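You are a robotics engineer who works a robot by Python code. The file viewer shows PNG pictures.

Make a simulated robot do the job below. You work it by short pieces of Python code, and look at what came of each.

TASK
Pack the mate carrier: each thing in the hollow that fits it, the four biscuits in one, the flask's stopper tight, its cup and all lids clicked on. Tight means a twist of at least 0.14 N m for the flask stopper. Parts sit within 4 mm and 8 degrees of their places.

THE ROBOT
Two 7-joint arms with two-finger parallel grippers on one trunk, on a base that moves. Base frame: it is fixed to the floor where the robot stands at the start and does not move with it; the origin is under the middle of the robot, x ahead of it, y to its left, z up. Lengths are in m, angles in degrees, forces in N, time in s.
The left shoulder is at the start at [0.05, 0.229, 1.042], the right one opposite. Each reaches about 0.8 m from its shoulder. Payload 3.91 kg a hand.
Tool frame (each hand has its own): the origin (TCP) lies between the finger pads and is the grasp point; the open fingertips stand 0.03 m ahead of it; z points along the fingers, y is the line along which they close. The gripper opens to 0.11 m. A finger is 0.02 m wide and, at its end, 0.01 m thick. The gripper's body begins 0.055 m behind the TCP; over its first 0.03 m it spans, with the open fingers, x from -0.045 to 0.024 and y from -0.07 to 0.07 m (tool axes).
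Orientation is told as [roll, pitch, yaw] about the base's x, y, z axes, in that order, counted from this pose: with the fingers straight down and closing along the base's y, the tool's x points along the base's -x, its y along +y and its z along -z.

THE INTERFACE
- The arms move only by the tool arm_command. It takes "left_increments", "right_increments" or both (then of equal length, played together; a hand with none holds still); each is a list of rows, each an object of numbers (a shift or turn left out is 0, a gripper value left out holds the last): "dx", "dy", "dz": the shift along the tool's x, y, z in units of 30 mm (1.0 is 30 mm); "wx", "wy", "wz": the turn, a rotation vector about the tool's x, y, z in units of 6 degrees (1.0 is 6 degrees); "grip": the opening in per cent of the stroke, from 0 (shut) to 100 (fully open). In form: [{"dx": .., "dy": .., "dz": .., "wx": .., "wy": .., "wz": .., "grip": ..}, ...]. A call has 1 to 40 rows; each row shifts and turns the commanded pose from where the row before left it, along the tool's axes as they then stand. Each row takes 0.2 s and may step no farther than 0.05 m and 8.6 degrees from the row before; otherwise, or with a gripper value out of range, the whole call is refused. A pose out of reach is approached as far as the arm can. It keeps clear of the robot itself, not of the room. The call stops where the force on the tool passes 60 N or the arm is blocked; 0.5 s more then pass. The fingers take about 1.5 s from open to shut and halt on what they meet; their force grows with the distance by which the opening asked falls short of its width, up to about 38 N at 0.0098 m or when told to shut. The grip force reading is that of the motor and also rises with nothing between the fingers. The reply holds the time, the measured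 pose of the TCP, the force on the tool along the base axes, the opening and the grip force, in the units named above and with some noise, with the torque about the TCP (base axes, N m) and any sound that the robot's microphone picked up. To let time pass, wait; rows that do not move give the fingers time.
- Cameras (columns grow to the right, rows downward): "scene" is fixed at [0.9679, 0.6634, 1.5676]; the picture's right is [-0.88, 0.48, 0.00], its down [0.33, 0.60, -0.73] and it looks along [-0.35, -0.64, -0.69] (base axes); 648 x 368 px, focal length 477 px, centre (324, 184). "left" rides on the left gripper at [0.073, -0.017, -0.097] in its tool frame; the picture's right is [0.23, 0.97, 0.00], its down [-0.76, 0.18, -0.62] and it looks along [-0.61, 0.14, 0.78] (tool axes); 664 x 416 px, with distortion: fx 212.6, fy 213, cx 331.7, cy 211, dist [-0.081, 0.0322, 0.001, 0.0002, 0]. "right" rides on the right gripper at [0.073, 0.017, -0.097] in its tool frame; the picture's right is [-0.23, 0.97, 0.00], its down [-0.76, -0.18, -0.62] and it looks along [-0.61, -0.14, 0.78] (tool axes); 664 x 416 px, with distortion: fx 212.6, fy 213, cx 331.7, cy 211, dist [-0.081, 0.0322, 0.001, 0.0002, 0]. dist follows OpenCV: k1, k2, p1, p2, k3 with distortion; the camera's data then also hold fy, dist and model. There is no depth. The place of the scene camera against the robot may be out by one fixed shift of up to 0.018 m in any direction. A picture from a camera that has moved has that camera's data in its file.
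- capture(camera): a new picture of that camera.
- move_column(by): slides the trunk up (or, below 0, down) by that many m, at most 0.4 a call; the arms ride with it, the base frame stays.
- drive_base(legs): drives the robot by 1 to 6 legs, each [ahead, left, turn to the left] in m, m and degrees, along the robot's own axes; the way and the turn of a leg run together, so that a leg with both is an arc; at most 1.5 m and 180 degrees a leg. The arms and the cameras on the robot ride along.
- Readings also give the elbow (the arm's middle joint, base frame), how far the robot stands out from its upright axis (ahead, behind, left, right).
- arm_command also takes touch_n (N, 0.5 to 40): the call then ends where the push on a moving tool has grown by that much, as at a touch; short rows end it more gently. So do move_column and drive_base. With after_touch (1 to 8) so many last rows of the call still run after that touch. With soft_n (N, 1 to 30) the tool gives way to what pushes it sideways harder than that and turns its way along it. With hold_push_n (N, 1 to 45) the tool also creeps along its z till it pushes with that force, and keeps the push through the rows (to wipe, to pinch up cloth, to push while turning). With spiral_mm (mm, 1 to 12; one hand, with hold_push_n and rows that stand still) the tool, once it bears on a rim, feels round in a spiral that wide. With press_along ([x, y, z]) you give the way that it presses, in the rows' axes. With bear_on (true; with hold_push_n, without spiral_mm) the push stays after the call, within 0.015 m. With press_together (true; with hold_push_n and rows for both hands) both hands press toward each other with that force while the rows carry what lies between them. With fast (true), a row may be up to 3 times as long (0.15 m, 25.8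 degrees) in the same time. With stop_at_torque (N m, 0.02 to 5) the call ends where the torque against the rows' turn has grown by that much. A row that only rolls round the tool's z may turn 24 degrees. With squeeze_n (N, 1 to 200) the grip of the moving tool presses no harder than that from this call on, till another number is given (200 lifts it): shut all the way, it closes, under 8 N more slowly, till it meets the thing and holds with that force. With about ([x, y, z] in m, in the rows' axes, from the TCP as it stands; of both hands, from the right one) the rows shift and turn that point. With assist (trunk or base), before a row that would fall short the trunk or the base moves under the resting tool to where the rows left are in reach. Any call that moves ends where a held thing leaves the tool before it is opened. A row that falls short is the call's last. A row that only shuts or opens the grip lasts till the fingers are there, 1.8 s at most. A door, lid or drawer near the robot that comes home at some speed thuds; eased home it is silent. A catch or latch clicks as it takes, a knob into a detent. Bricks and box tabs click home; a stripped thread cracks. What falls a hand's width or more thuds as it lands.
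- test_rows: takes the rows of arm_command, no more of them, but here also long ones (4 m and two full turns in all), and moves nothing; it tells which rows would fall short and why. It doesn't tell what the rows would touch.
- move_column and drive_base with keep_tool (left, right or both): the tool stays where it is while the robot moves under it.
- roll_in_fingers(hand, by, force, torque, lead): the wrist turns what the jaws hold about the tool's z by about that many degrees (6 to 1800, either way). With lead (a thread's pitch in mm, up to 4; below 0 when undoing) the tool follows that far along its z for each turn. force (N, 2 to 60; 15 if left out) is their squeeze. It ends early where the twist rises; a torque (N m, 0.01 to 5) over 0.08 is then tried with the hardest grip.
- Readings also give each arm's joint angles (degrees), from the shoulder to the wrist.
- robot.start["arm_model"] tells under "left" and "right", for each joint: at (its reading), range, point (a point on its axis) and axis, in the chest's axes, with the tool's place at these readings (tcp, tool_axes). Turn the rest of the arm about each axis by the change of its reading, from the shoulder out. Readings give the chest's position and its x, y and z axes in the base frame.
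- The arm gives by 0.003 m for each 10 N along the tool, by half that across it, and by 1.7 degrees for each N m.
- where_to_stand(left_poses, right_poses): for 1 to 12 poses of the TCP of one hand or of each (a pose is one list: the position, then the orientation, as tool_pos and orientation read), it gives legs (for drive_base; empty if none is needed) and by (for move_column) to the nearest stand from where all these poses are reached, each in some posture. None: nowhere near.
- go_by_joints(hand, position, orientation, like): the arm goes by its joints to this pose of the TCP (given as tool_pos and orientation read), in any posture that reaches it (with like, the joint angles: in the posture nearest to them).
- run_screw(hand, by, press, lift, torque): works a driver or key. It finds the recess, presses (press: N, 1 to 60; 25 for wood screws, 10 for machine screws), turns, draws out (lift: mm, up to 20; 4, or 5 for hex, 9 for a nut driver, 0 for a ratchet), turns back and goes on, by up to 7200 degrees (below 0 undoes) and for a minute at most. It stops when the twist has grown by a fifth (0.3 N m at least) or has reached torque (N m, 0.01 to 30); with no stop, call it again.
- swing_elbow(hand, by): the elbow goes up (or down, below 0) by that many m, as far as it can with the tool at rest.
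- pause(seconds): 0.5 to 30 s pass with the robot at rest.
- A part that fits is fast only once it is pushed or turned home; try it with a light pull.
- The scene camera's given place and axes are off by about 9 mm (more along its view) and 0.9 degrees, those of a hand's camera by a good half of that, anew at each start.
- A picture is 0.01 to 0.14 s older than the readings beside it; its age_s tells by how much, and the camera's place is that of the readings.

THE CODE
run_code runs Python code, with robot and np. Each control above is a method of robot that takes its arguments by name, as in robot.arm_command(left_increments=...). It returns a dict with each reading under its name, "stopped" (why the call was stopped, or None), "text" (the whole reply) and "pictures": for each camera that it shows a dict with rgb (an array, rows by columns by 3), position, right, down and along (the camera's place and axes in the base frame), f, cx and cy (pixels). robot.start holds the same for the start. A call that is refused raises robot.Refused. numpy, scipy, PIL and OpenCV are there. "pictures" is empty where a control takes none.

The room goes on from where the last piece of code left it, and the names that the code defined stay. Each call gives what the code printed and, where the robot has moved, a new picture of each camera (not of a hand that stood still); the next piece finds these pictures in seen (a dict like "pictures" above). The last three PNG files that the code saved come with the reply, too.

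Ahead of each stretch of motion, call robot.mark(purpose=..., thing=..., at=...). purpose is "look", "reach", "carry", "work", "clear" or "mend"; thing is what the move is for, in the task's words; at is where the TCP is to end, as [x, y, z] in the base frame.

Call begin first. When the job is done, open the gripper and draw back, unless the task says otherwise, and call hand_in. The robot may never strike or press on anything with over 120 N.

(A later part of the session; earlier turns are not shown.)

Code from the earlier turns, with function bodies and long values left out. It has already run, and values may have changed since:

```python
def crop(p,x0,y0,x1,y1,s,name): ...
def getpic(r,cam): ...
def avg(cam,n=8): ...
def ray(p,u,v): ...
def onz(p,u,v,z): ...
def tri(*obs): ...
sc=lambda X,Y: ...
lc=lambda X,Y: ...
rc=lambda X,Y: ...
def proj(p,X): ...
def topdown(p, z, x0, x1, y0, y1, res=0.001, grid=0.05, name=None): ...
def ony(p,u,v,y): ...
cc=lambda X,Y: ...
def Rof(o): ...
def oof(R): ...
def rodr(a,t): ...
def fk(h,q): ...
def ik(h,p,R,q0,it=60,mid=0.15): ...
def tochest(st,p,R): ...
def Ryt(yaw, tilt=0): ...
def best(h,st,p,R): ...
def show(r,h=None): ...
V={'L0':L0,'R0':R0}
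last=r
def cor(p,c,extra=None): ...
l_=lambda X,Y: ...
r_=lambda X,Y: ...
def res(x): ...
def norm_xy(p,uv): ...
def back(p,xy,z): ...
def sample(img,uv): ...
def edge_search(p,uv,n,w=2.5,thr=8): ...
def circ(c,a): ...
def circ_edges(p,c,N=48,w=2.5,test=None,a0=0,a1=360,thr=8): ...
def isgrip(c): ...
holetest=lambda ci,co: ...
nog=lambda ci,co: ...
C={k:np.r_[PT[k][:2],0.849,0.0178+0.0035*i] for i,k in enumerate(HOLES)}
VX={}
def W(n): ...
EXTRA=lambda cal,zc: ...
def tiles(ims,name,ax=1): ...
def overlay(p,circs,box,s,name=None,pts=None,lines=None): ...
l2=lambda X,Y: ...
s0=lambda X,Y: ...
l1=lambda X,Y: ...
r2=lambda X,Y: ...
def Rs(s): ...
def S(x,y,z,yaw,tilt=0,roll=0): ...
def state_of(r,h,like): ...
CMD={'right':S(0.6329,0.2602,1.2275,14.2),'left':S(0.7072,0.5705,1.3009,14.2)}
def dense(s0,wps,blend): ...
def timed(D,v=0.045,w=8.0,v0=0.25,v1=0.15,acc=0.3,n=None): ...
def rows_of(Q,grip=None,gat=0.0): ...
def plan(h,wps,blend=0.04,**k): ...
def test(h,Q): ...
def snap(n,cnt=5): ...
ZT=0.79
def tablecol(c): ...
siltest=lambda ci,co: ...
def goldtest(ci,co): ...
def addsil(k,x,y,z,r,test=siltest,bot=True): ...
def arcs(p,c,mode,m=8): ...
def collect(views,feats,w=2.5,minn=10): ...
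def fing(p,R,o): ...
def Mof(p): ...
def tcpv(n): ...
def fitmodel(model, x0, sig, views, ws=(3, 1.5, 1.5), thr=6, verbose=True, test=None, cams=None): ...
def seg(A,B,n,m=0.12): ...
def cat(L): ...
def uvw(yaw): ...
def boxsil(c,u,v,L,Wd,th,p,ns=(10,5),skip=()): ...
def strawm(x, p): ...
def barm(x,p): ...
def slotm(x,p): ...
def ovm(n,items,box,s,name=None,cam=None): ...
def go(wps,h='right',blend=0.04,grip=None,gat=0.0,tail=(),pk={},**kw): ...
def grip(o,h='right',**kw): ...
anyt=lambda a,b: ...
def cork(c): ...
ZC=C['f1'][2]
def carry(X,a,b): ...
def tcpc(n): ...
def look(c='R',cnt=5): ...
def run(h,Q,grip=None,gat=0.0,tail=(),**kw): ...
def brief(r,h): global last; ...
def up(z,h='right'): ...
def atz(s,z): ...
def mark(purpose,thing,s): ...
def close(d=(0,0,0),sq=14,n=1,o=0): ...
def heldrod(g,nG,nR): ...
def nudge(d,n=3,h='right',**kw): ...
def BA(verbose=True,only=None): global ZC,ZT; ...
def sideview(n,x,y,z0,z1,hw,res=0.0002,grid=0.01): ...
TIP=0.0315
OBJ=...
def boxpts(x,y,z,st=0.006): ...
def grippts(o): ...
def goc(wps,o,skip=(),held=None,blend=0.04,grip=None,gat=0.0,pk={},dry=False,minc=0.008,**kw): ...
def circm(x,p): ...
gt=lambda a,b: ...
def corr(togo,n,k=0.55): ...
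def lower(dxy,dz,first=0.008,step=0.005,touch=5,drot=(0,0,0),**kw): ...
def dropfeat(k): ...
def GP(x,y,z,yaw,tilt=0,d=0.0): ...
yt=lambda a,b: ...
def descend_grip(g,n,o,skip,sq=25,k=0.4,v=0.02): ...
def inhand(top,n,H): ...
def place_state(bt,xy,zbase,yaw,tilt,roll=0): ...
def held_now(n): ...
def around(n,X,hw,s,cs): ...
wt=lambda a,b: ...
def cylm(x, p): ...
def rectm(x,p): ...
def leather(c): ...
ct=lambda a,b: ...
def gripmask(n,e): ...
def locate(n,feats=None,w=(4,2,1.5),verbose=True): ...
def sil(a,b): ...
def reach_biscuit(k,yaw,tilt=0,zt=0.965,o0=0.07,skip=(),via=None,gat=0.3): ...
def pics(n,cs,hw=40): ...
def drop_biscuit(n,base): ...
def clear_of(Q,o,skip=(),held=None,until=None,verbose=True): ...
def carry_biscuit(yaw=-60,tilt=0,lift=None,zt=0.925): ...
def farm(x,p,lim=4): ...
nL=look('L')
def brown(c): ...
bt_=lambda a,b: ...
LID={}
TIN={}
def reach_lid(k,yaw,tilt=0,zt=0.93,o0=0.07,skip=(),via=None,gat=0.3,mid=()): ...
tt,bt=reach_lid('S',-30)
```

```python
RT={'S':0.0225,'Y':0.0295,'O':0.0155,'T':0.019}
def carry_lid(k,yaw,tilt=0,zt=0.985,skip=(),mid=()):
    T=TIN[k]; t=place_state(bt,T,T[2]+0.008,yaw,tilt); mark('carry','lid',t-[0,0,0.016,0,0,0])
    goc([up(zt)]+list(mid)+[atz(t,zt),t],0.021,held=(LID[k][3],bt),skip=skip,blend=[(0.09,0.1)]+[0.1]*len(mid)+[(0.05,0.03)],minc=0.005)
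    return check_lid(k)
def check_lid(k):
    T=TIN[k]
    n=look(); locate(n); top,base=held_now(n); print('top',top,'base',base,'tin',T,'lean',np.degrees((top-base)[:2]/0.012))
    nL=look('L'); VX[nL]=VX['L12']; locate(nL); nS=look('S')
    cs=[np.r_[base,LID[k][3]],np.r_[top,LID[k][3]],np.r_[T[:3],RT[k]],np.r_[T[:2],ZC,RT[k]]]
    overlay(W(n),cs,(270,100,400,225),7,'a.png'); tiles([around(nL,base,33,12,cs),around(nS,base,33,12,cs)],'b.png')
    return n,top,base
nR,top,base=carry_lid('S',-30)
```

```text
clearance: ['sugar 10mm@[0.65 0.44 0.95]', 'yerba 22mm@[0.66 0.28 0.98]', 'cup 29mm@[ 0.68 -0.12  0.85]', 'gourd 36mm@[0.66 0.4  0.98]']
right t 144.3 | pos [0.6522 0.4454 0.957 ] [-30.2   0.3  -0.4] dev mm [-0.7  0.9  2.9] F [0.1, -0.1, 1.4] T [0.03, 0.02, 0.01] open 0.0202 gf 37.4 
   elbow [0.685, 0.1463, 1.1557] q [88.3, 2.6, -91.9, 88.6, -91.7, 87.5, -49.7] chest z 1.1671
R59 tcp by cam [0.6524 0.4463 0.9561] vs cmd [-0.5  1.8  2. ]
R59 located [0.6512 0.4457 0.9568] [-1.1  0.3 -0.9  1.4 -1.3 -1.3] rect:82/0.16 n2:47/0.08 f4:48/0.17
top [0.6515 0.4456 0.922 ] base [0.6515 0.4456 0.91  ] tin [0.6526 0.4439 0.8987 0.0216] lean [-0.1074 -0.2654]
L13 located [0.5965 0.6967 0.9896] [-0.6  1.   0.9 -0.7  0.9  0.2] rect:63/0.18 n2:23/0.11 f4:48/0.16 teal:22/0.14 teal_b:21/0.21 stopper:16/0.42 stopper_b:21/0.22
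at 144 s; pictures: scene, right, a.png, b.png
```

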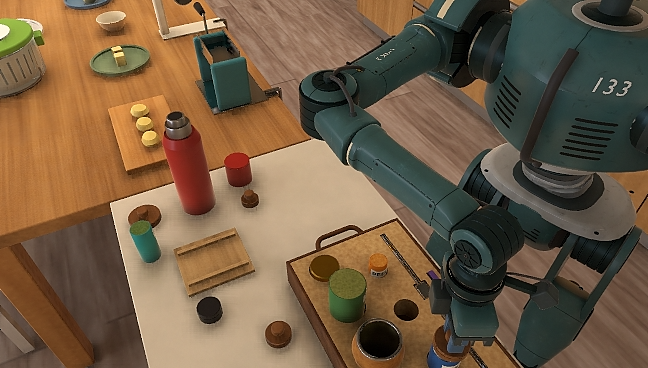

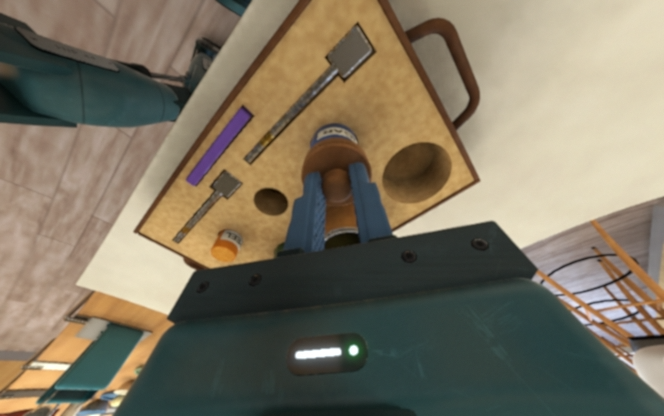

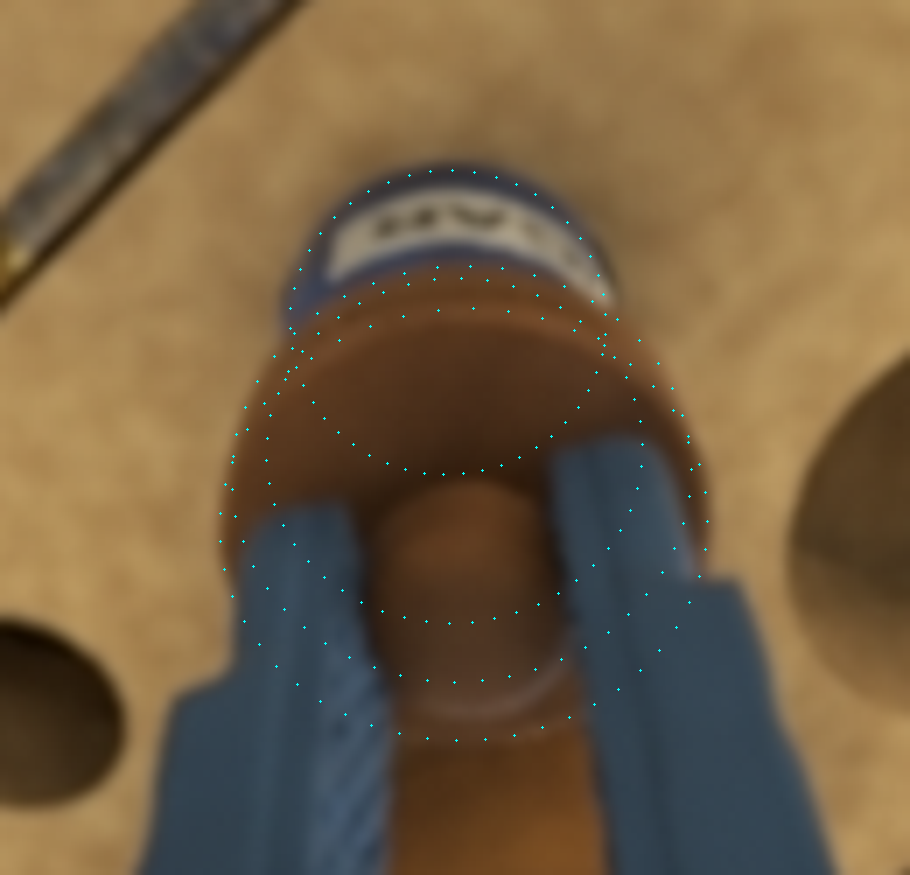

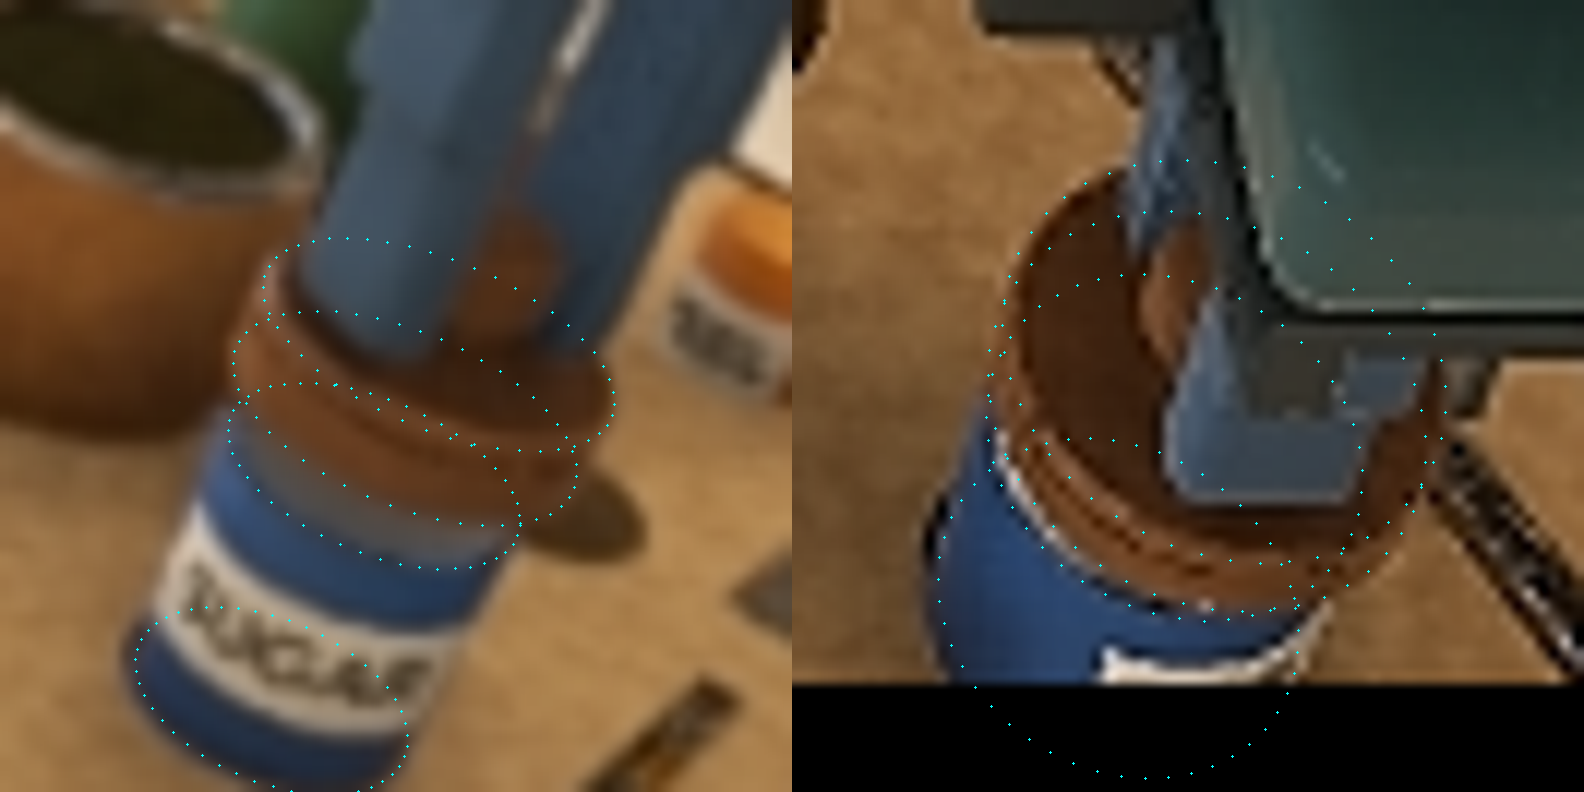

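```python
r=lower(corr(TIN['S'][:3]-base,nR),base[2]-TIN['S'][2]+0.012,first=0.007,step=0.003,touch=5)
nR,top,base=check_lid('S'); print('base below rim mm',(TIN['S'][2]-base[2])*1e3)
```

```text
to go [  1.1  -1.7 -11.3] corr [ 0.4 -0.9]
right t 146.4 | pos [0.6525 0.4441 0.9377] [-30.1   0.3  -0.4] dev mm [-0.7  0.5  6.9] F [-0.1, -0.2, 0.5] T [-0.03, 0.01, 0.0] open 0.0202 gf 37.8 
   elbow [0.6854, 0.1437, 1.147] q [86.7, 3.0, -93.4, 88.7, -93.2, 85.9, -49.8] chest z 1.1671
   >> stopped in row 8 (right hand): the force on the tool changed by as much as was asked; the commanded pose now lies on the row's line, as far along as the tool got
R60 tcp by cam [0.6533 0.4427 0.9381] vs cmd [ 0.1 -0.8  0.4]
R60 located [0.6523 0.4434 0.9383] [-0.3 -0.5 -0.9  2.   0.5 -2. ] rect:77/0.17 n2:48/0.09 f4:48/0.18
top [0.6526 0.4434 0.9035] base [0.6526 0.4435 0.8915] tin [0.6526 0.4439 0.8987 0.0216] lean [-0.0526 -0.3578]
L14 located [0.5964 0.6967 0.9897] [-0.6  0.9  0.8 -0.6  0.9  0.1] rect:65/0.16 n2:24/0.15 f4:48/0.17 teal:22/0.19 teal_b:21/0.19 stopper:16/0.44 stopper_b:21/0.20
base below rim mm 7.1818340084174315
at 146 s; pictures: scene, right, a.png, b.png
```

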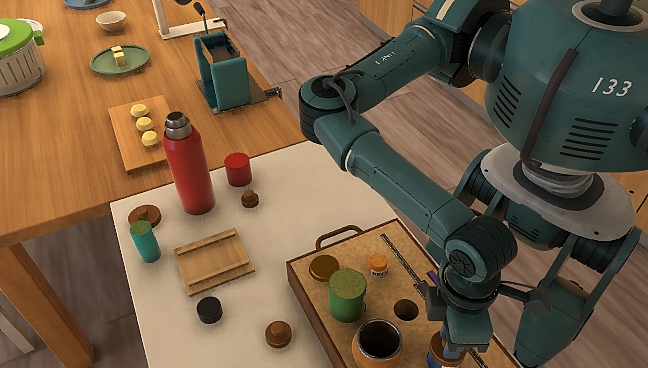

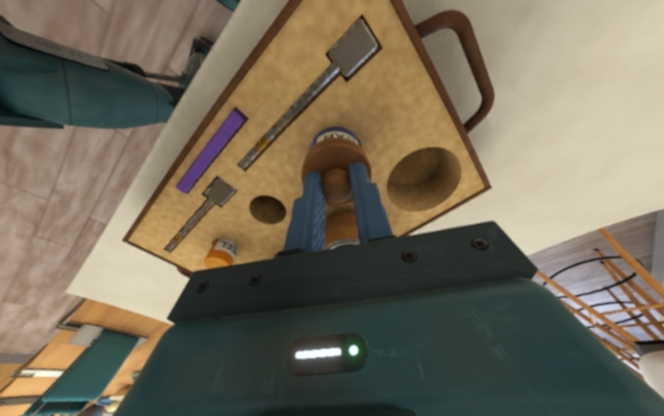

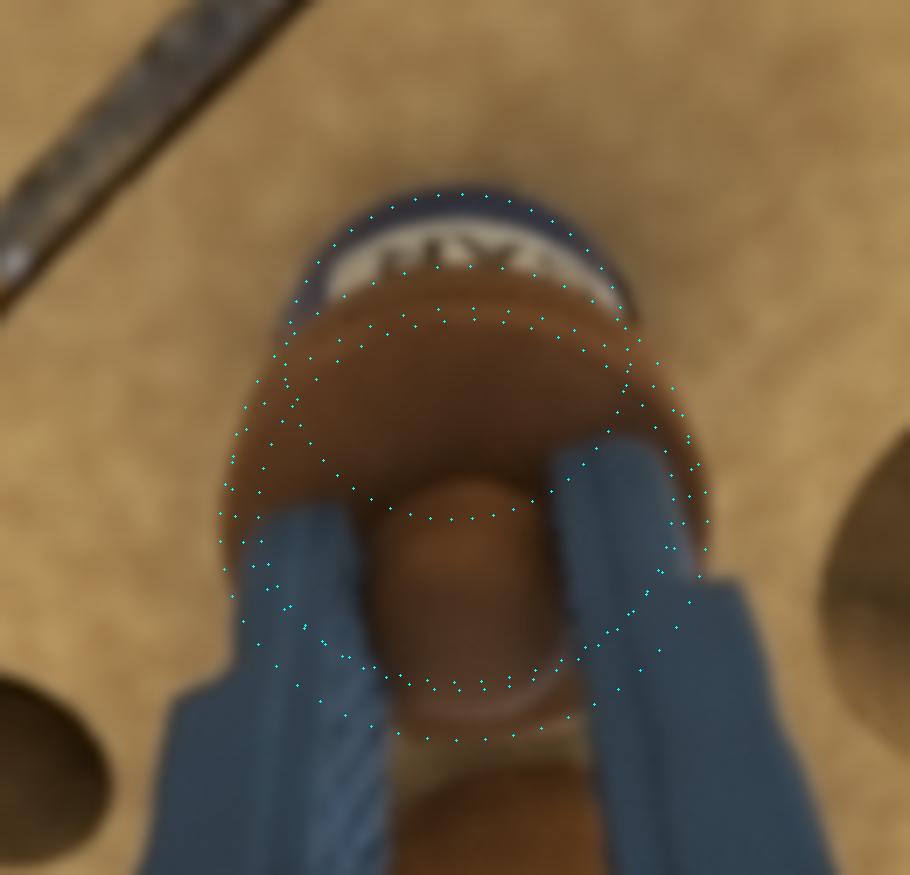

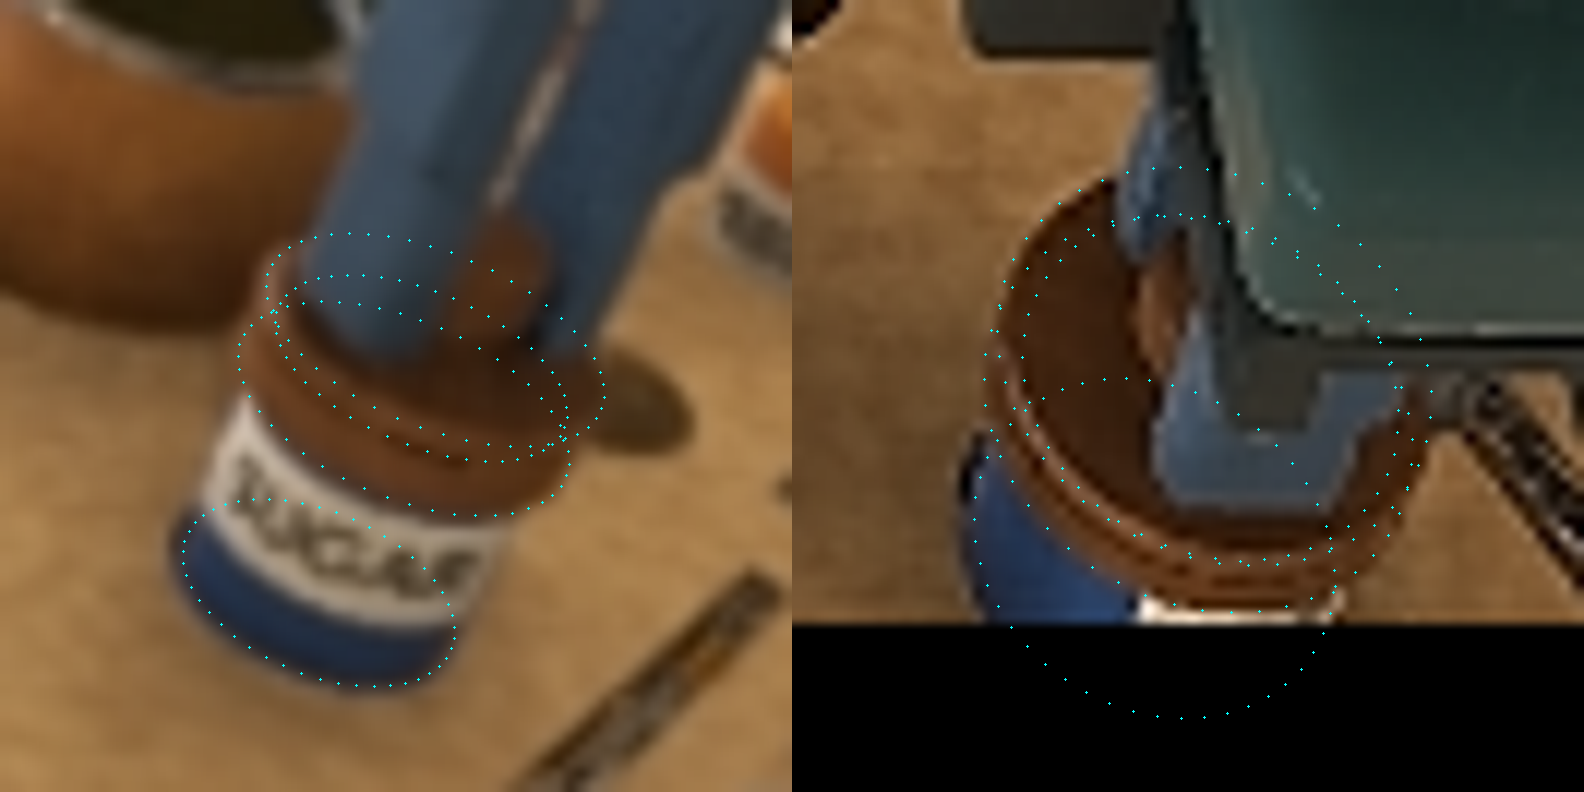

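```python
def press(F=25,d=0.012,step=0.002,thing='lid'):
    c=CMD['right']; mark('work',thing,c); b=c.copy(); b[2]-=d
    return run('right',np.linspace(c,b,int(round(d/step))+1),touch_n=F)
r=press()
nR=look(); locate(nR); top,base=held_now(nR); print('base below rim mm',(TIN['S'][2]-base[2])*1e3, CMD['right'])
```

```text
right t 148.1 | pos [0.6531 0.442  0.9355] [-30.1   0.1  -0.9] dev mm [-0.1 -1.6  9.8] F [0.3, -1.2, 22.7] T [0.01, -0.03, 0.01] open 0.0202 gf 38.3 
   elbow [0.6865, 0.1402, 1.1478] q [86.4, 3.2, -93.5, 88.9, -93.9, 85.4, -49.7] chest z 1.1672
   >> heard: snap
R61 tcp by cam [0.6519 0.4429 0.9349] vs cmd [-1.3 -0.6  9.2]
R61 located [0.652  0.4433 0.9367] [ 0.1  1.1 -1.5  1.   1.4 -1.9] rect:76/0.20 n2:48/0.09 f4:48/0.19
base below rim mm 8.769533108056393 [  0.6532   0.4436   0.9257 -30.       0.       0.    ]
at 148 s; pictures: scene
```

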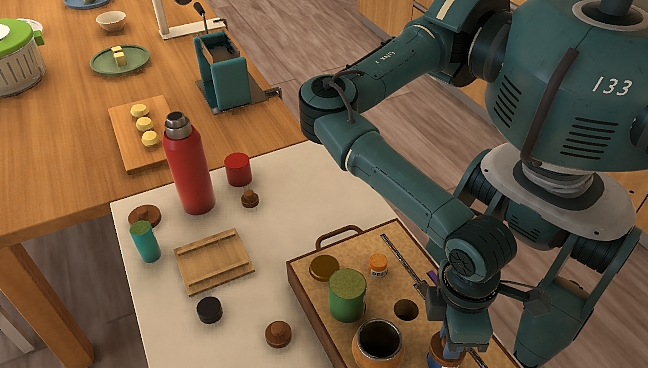

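```python
def pull(k,n,h=0.005,X=None):
    z0=tcpc(n)[0][2]; nL0=look('L'); VX[nL0]=VX['L14']; nS0=look('S')
    run('right',np.linspace(CMD['right'],up(z0+h+0.001),4),tail=[{'dz':0},{'dz':0}])
    m=look(); locate(m); nL=look('L'); VX[nL]=VX['L14']; nS=look('S'); X=np.r_[TIN[k][:2],TIN[k][2]-0.015] if X is None else X
    print('hand rose mm',(tcpc(m)[0][2]-z0)*1e3)
    tiles([np.concatenate([around(a,X,25,10,[]),around(b,X,25,10,[]),overlay(W(c),[],(285,110,385,210),5)],1) for a,b,c in ((nL0,nS0,n),(nL,nS,m))],'a.png',0)
    return z0,m
z0,m=pull('S',nR)
```

```text
right t 149.1 | pos [0.6514 0.4427 0.9423] [-30.    0.2  -0.6] dev mm [-1.8 -0.9 -0.4] F [0.8, 1.3, -2.8] T [0.13, -0.08, -0.02] open 0.0202 gf 38.6 
   elbow [0.6863, 0.1416, 1.1505] q [87.1, 3.2, -93.1, 89.5, -93.1, 86.1, -49.3] chest z 1.1664
   >> left_mean force: [0.3, 0.45, -0.15]
   >> right_mean force: [1.76, 1.28, -1.85]
R62 tcp by cam [0.6507 0.4431 0.9427] vs cmd [-2.5 -0.5 -0. ]
R62 located [0.6511 0.4428 0.9419] [ 0.1  0.1  0.9  1.3  0.4 -1.1] rect:78/0.16 n2:48/0.08 f4:48/0.20
hand rose mm 5.219794120687182
at 149 s; pictures: scene, right, a.png
```

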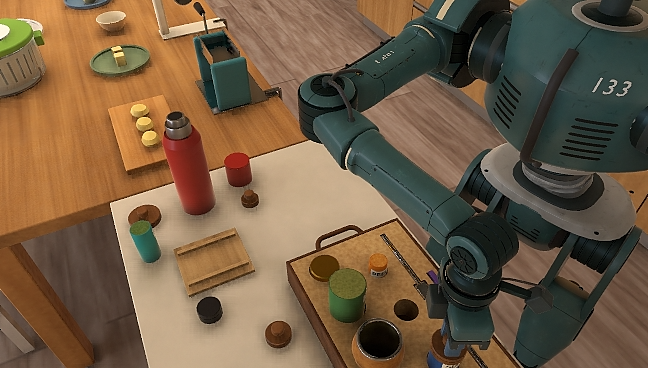

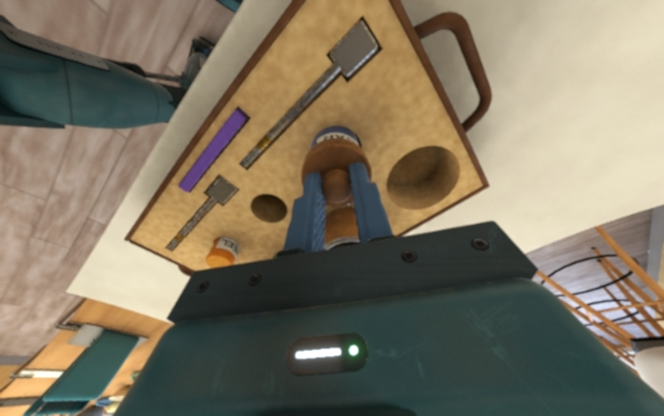

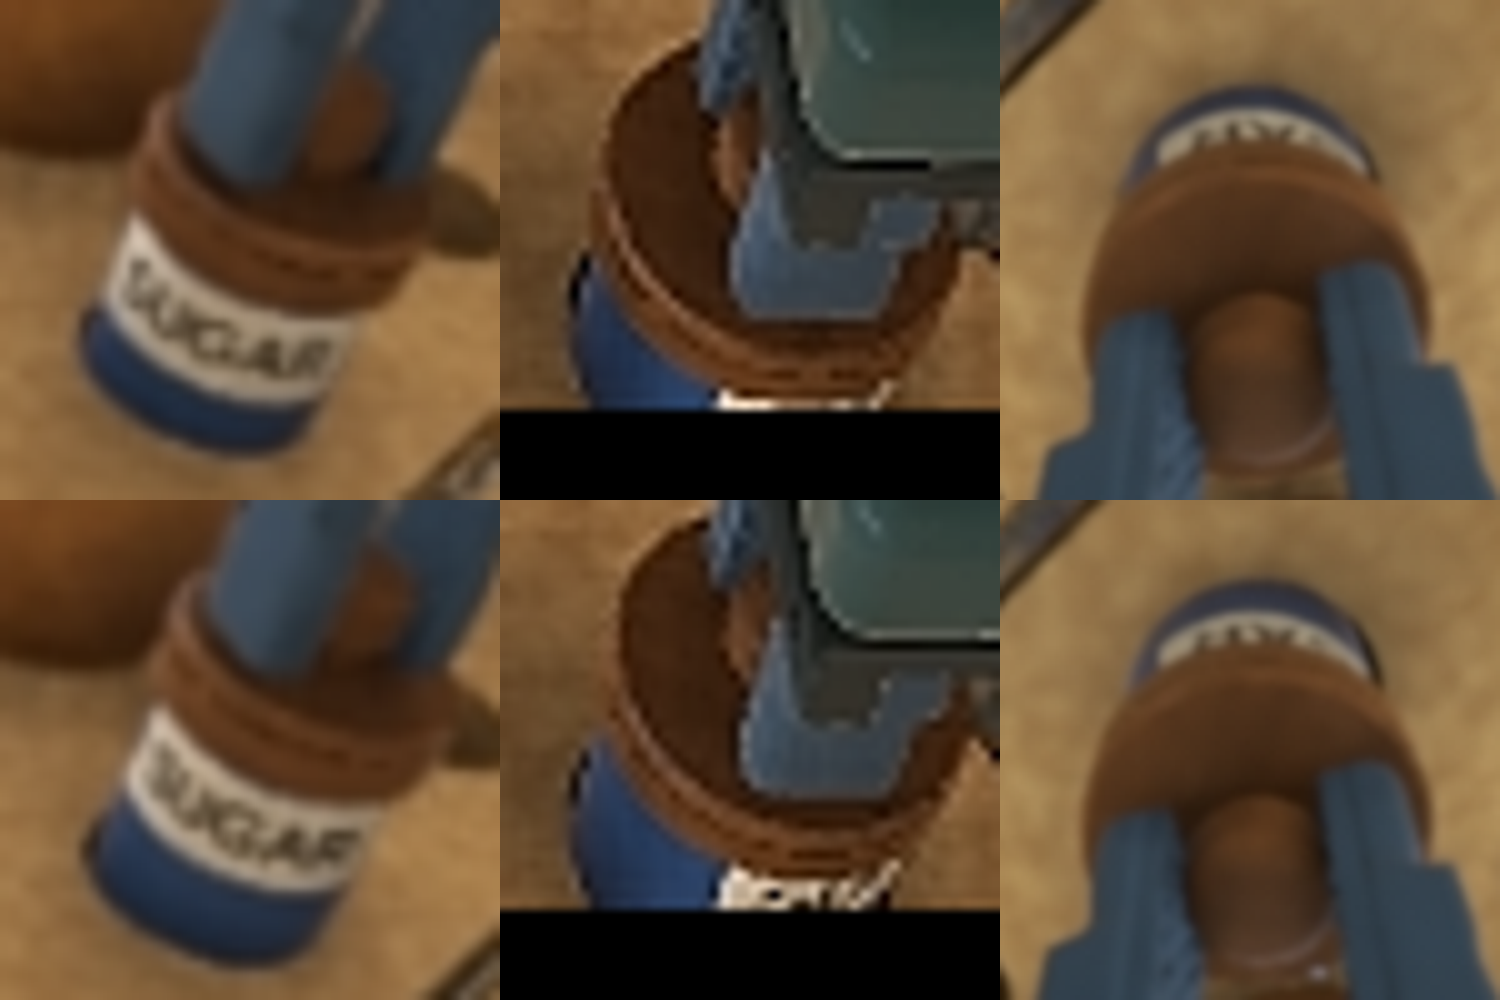

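```python
def setback(k,m,z0,hole,o=0.04,thing='lid'):
    top,base=held_now(m); d=np.r_[(C[hole][:2]-base[:2])*0.7,z0-tcpc(m)[0][2]-0.0003]
    mark('clear',thing,up(CMD['right'][2]+0.05))
    return nudge(d,n=2,tail=[{'dz':0},{'grip':o/0.11*100}])
setback('S',m,z0,'n3'); OBJ['sugar']=(*C['n3'][:2],0.026,0.918)
def bodym(x,p):
    # flask body: two side lines and the near foot arc; x,y,r,zfoot
    c=np.array([x[0],x[1],x[3],x[2]]); a0,a1=arcs(p,c,'far',0); b0,b1=arcs(p,c,'near',6); b=np.radians(np.linspace(b0,b1,20))
    out=[(circ(c,b),np.stack([-np.sin(b),np.cos(b),0*b],1))]
    for t in np.radians([a0,a1]):
        A=circ(c,np.array([t]))[0]; out.append(seg(A,A+[0,0,0.175],30,0.03))
    return cat(out)
FB=fitmodel(bodym,[0.8675,-0.1184,0.0365,ZT],[.003,.003,.001,.001],['S0','R2','L12','R31'],ws=(2.5,1.5),verbose='flask')
g=GP(FB[0],FB[1],0.993,-45)
mark('reach','flask',g)
goc([up(1.0),S(0.75,0.17,1.075,-38),atz(g,1.105),atz(g,1.05)],0.094,skip=['sugar'],blend=[(0.035,0.06),0.15,(0.06,0.04)],grip=0.094,gat=0.3,minc=0.006)
nR=look(); locate(nR)
FB2=fitmodel(bodym,FB,[.003,.003,.0003,.0005],[nR],ws=(3,1.5),verbose='flask')
dk=lambda a,b:(a.max(1)<70)|(b.max(1)<70)
NK=fitmodel(circm,[FB[0],FB[1],1.036,0.014],[.003,.003,.003,.002],['S0','R2',nR],ws=(3,2,1.5),verbose='mouth',test=dk)
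ovm(nR,[(bodym,FB2),(circm,NK)],(240,70,440,260),5,'a.png');
```

```text
right t 150.2 | pos [0.6531 0.4425 0.9364] [-30.2   0.3  -0.3] dev mm [-1.2 -1.5 -0.8] F [0.7, -0.5, -1.1] T [0.02, -0.01, 0.03] open 0.0403 gf 0.1 
   elbow [0.6862, 0.1428, 1.15] q [86.7, 3.0, -93.4, 88.5, -93.2, 85.9, -49.9] chest z 1.1665
   >> left_mean force: [0.11, -0.36, -0.11]
   >> right_mean force: [-0.04, 0.12, -0.64]
flask [ 0.8674 -0.1205  0.0354  0.7999] sd [0.0001 0.0003 0.0001 0.0004] S0:79/0.51 R2:78/0.53 L12:33/0.66 R31:0/0.00
clearance: ['flask 21mm@[ 0.87 -0.12  1.05]', 'neck 22mm@[ 0.87 -0.12  1.06]', 'carrier 55mm@[0.65 0.44 0.94]', 'gourd 58mm@[0.65 0.44 0.94]']
right t 154.2 | pos [ 0.865  -0.1212  1.0466] [-44.7   0.6  -0.2] dev mm [-3.  -1.  -3.4] F [-0.1, -0.4, 0.7] T [-0.03, 0.02, 0.0] open 0.0932 gf 0.0 
   elbow [0.5803, -0.1837, 1.18] q [95.5, 69.7, -84.1, 70.9, -91.2, 101.1, -119.9] chest z 1.1674
R63 tcp by cam [ 0.8649 -0.1205  1.0466] vs cmd [-3.  -0.2 -3.4]
R63 located [ 0.8652 -0.1206  1.0464] [ 0.2  0.   0.3 -0.4  0.4  0.6] teal:23/0.24 teal_b:18/0.38
flask [ 0.8674 -0.1202  0.0361  0.8   ] sd [0.0003 0.0003 0.0002 0.0005] R63:72/0.50
mouth [ 0.8677 -0.1207  1.035   0.0133] sd [0.0001 0.0001 0.0002 0.0001] S0:60/0.51 R2:59/0.26 R63:60/0.11
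at 154 s; pictures: scene, right, a.png
```

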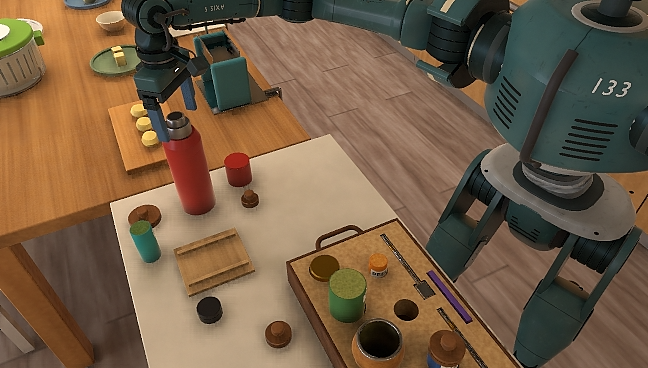

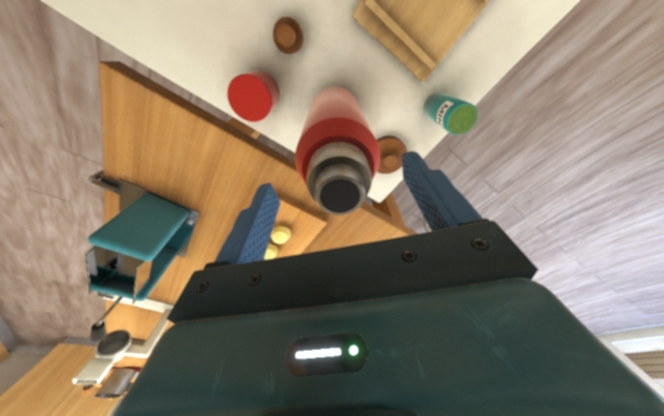

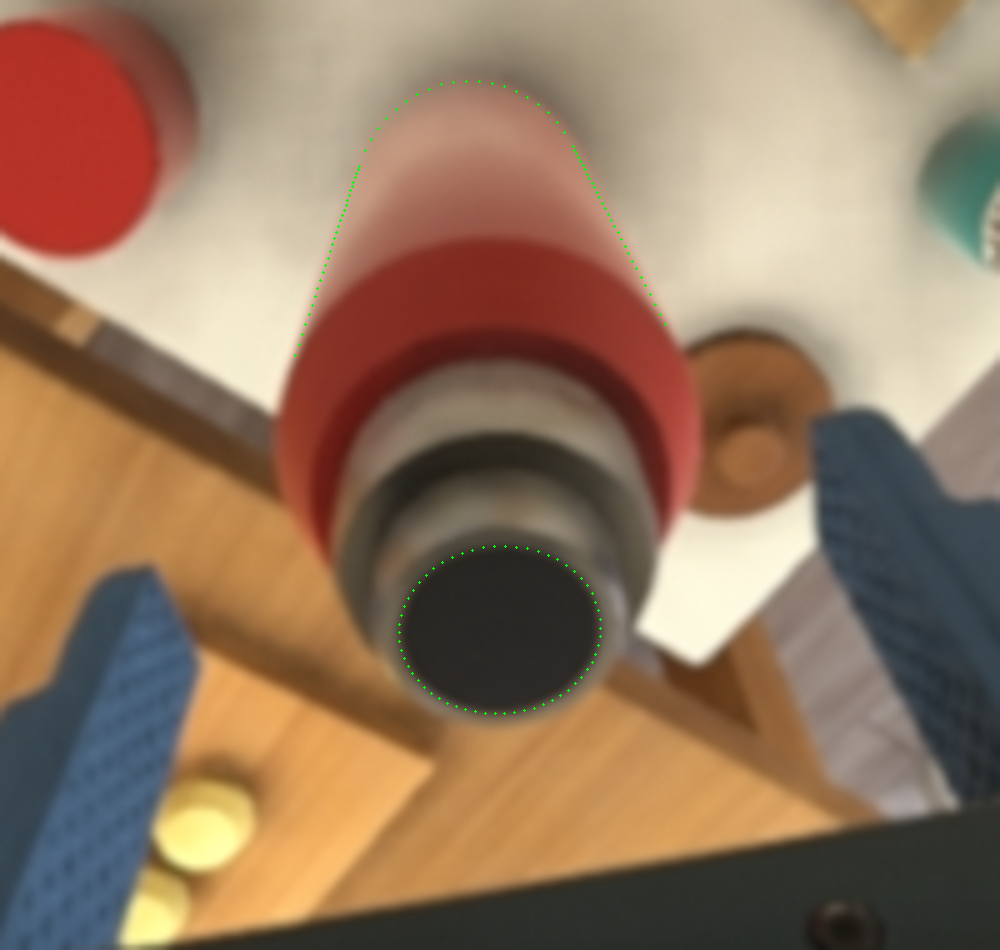

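```python
g=GP(0.8675,-0.1205,0.9945,-45)+[0.0007,0,0,0,0,0]
descend_grip(g,nR,0.093,['flask','neck'],sq=200)
nG=look(); locate(nG)
FB3=fitmodel(bodym,FB2,[.003,.003,.0001,.0005],[nG],ws=(3,1.5),verbose='flask held')
p,R=tcpc(nG); print('rel',R.T@(np.r_[FB3[:2],p[2]]-p))
tt,bt=inhand(np.r_[FB3[:2],1.035],nG,1.035-0.7985)
assert 0.066<last['right_opening']<0.076
t=place_state(bt,C['f4'],ZC+0.014,-45,0)
ovm(nG,[(bodym,FB3)],(220,70,460,270),5,'a.png')
Q=goc([up(1.14),atz(t,1.14),t],0.074,skip=['flask','neck'],held=(0.0365,bt),blend=[(0.11,0.15),(0.035,0.035)],pk=dict(v=0.04,acc=0.2),dry=True)
```

```text
clearance: ['teal 113mm@[ 0.87 -0.12  1.  ]', 'cup 116mm@[ 0.87 -0.12  1.  ]', 'lidY 145mm@[ 0.87 -0.12  1.  ]', 'lidO 159mm@[ 0.87 -0.12  1.  ]']
right t 156.4 | pos [ 0.869  -0.1208  0.9912] [-44.9   0.   -0.2] dev mm [-0.7 -0.6 -3.9] F [0.0, -0.1, 0.5] T [0.0, -0.03, 0.03] open 0.073 gf 37.4 
   elbow [0.575, -0.1837, 1.1667] q [88.8, 70.3, -85.4, 71.8, -91.2, 93.1, -119.5] chest z 1.1673
   >> left_mean force: [-0.07, 0.24, -0.06]
   >> right_mean force: [-0.25, -0.43, 0.18]
R64 tcp by cam [ 0.8681 -0.1205  0.9897] vs cmd [-1.7 -0.3 -5.4]
R64 located [ 0.8693 -0.1204  0.9901] [ 0.9  0.6  0.  -1.3  2.   1.7] teal:23/0.17 teal_b:17/0.21
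flask held [ 0.8682 -0.1194  0.0362  0.8005] sd [0.0001 0.0002 0.0001 0.0005] R64:76/0.42
rel [ 0.0016 -0.0001  0.    ]
in hand top [  1.6   0.2 -44.9] base [  1.4   0.2 191.6]
clearance: ['carrier 15mm@[0.74 0.49 1.06]', 'gourd 26mm@[0.74 0.49 1.1 ]', 'yerba 26mm@[0.79 0.26 1.14]', 'sugar 35mm@[0.74 0.49 1.11]']
24 every row is in reach
at 156 s; pictures: scene, right, a.png
```

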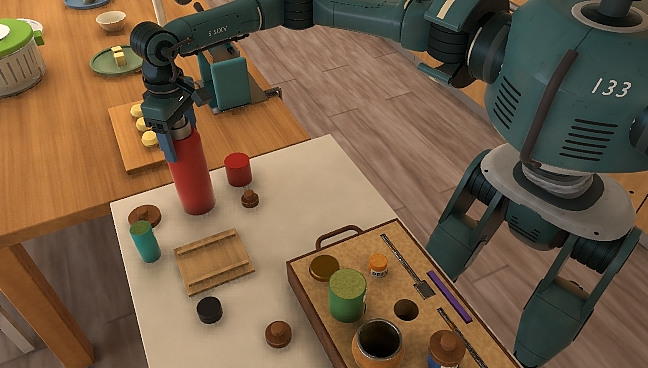

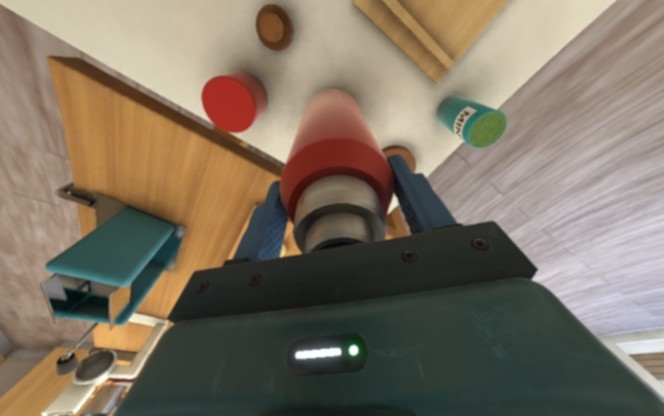

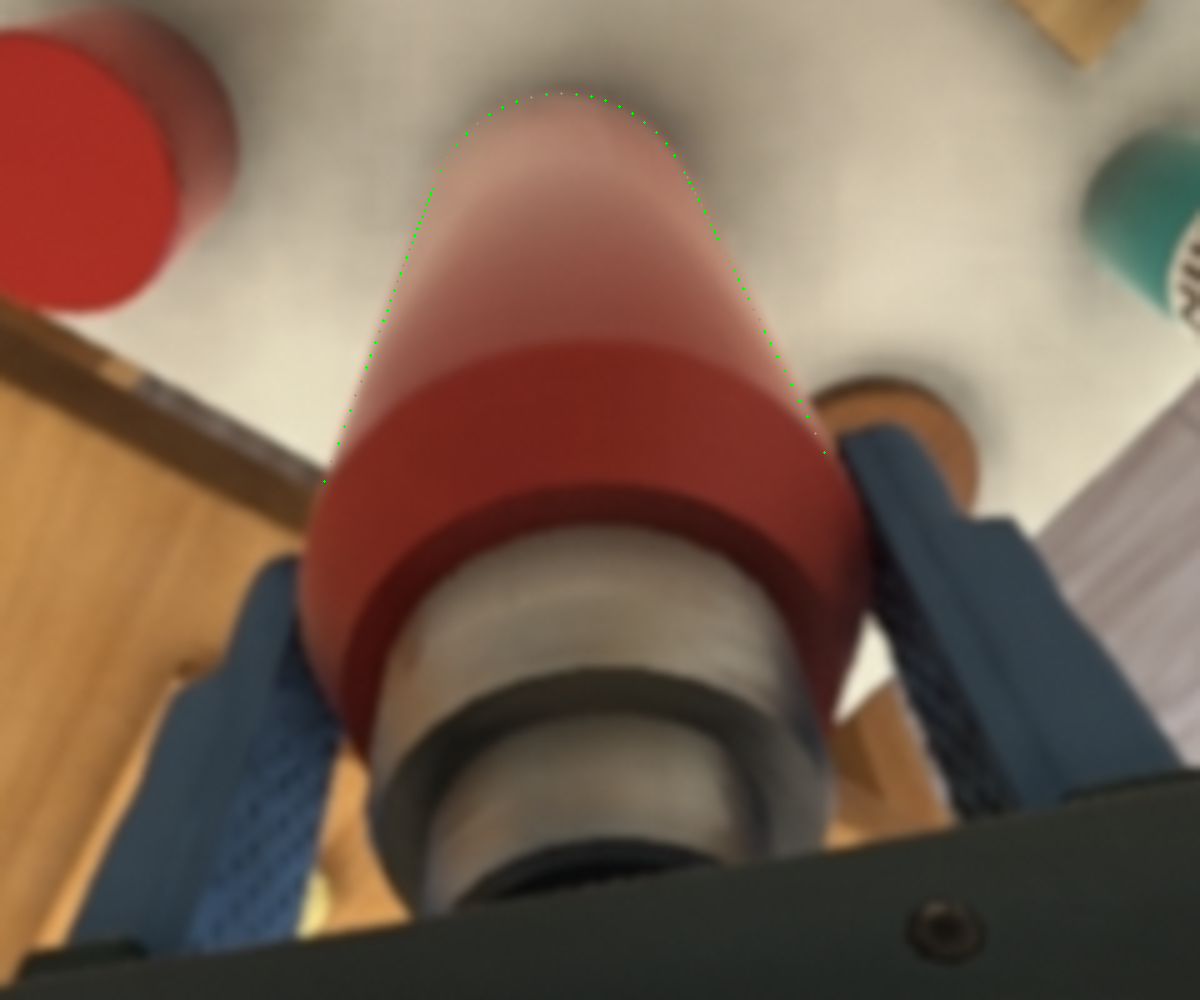

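```python
CMD['right'][2]-=0.0025
t[2]+=0.002
mark('carry','flask',t-[0,0,0.066,0,0,0])
goc([up(1.14),atz(t,1.14),t],0.074,skip=['flask','neck'],held=(0.0365,bt),blend=[(0.11,0.15),(0.035,0.035)],pk=dict(v=0.04,acc=0.2))
nR=look(); locate(nR); nL=look('L'); VX[nL]=VX['L14']; locate(nL); nS=look('S')
top,base=held_now(nR); print('top',top,'base',base,'hole',C['f4'])
def tbody(x,p):
    # leaning flask: foot x,y,z, lean dx,dy (per 0.175 m), r
    c=np.array([x[0],x[1],x[2],x[5]]); a0,a1=arcs(p,c,'far',0); b0,b1=arcs(p,c,'near',6); b=np.radians(np.linspace(b0,b1,20))
    out=[(circ(c,b),np.stack([-np.sin(b),np.cos(b),0*b],1))]
    for t in np.radians([a0,a1]):
        A=circ(c,np.array([t]))[0]; out.append(seg(A,A+[x[3],x[4],0.175],30,0.03))
    return cat(out)
fb=fitmodel(tbody,np.r_[base+[0,0,0.002],(top-base)[:2]*0.74,0.0362],[.003,.003,.002,.003,.003,.0002],[nR,nL],ws=(3,1.5),verbose='flask now')
tiles([ovm(nR,[(tbody,fb),(circm,C['f4'])],(260,60,420,220),6),ovm(nL,[(tbody,fb),(circm,C['f4'])],(280,20,420,180),6)],'a.png')
```

```text
clearance: ['carrier 17mm@[0.74 0.49 1.06]', 'gourd 26mm@[0.74 0.49 1.1 ]', 'yerba 26mm@[0.79 0.27 1.14]', 'sugar 34mm@[0.74 0.49 1.11]']
right t 161.4 | pos [0.741  0.4838 1.0682] [-44.9   0.1  -0.2] dev mm [ 0.2 -2.4  3.5] F [0.4, 0.5, -3.6] T [0.04, 0.02, -0.03] open 0.073 gf 37.8 
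   elbow [0.6614, 0.1951, 1.2295] q [102.2, -7.5, -91.5, 56.3, -78.2, 94.0, -56.8] chest z 1.1668
R65 tcp by cam [0.7416 0.4857 1.0665] vs cmd [ 0.8 -0.6  1.8]
R65 located [0.7406 0.4853 1.0669] [-1.   0.2 -0.4  0.9 -0.2 -2.6] rect:73/0.15 n2:43/0.13 f4:18/0.27
L17 located [0.5966 0.697  0.9896] [-0.5  0.6  0.4  0.2 -0.2  0.1] rect:60/0.18 n2:29/0.31 f4:30/0.15
top [0.7397 0.4864 1.1118] base [0.7393 0.4869 0.8753] hole [0.7388 0.4876 0.8565 0.0384]
flask now [0.738  0.486  0.8762 0.0009 0.0007 0.0363] sd [0.0002 0.0002 0.0003 0.0003 0.0003 0.0001] R65:69/0.37 L17:71/0.55
at 161 s; pictures: scene, right, a.png
```

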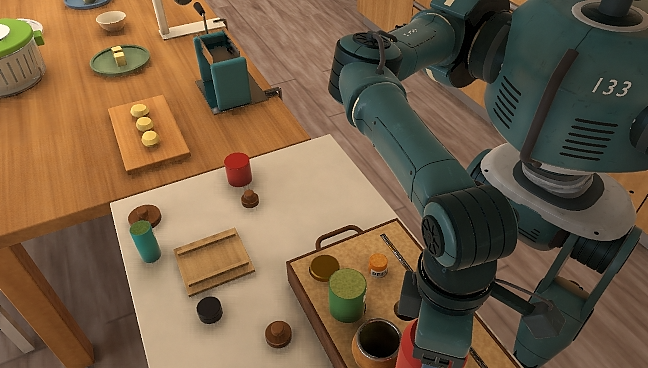

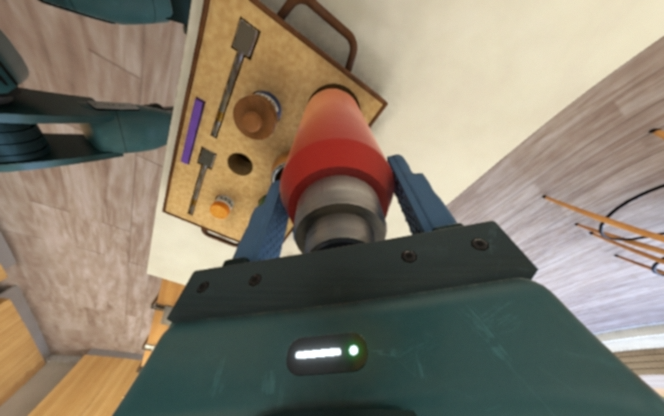

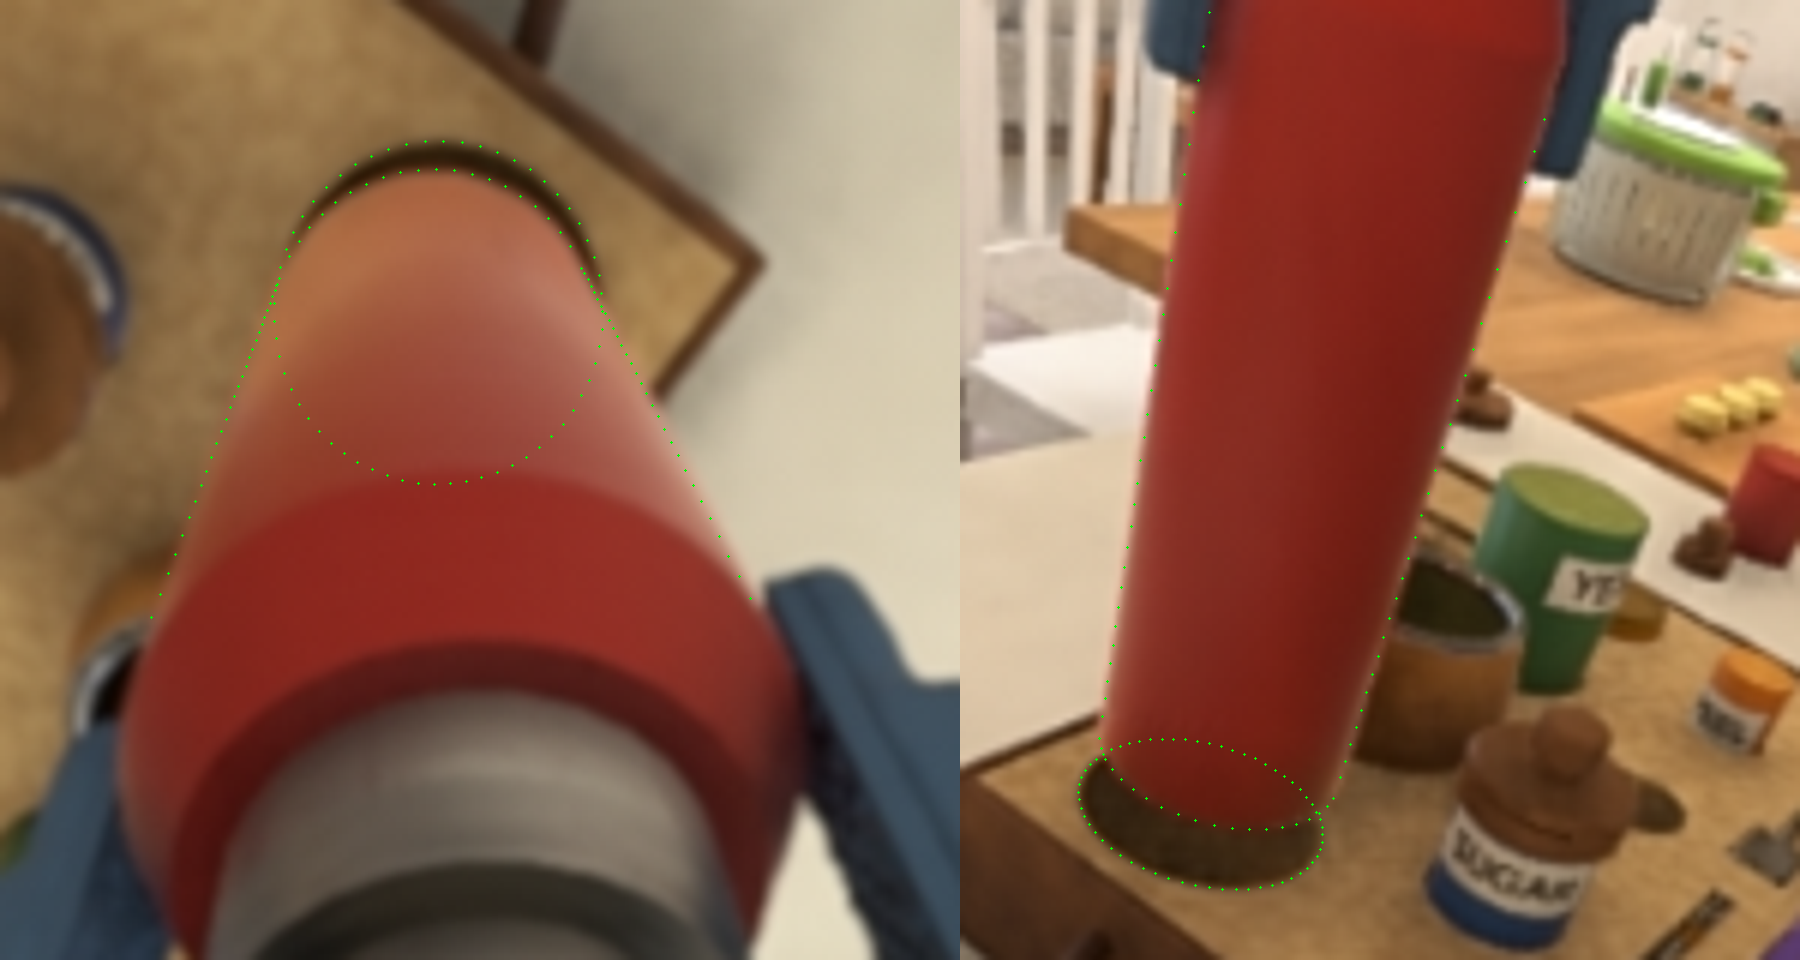

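```python
b=0.35*base+0.65*fb[:3]
r=lower(corr(C['f4'][:3]-b,nR),base[2]-(ZC-0.05)+0.003,first=0.01,touch=7)
nR=look(); dropfeat('f4'); locate(nR); top,base=held_now(nR); print('base',base,'top',top,'depth',ZC-base[2])
```

```text
to go [  0.4   1.2 -19.4] corr [0.5 0.8]
right t 165.3 | pos [0.7397 0.4852 0.9988] [-44.9   0.1  -0.2] dev mm [-1.6 -1.9  6. ] F [0.7, -0.5, -2.3] T [0.01, -0.04, -0.01] open 0.073 gf 37.6 
   elbow [0.6664, 0.1937, 1.1974] q [96.0, -6.8, -95.2, 59.1, -81.9, 87.7, -55.3] chest z 1.1667
   >> stopped in row 15 (right hand): the force on the tool changed by as much as was asked; the commanded pose now lies on the row's line, as far along as the tool got
R66 tcp by cam [0.7402 0.4849 0.9991] vs cmd [-1.1 -2.2  0.2]
R66 located [0.7401 0.4863 0.9994] [ 0.6 -0.7 -1.   1.1  0.4  0.8] rect:74/0.14 n2:48/0.08
base [0.7393 0.4883 0.8078] top [0.7391 0.4874 1.0443] depth 0.048666838353089825
at 165 s; pictures: scene, right
```

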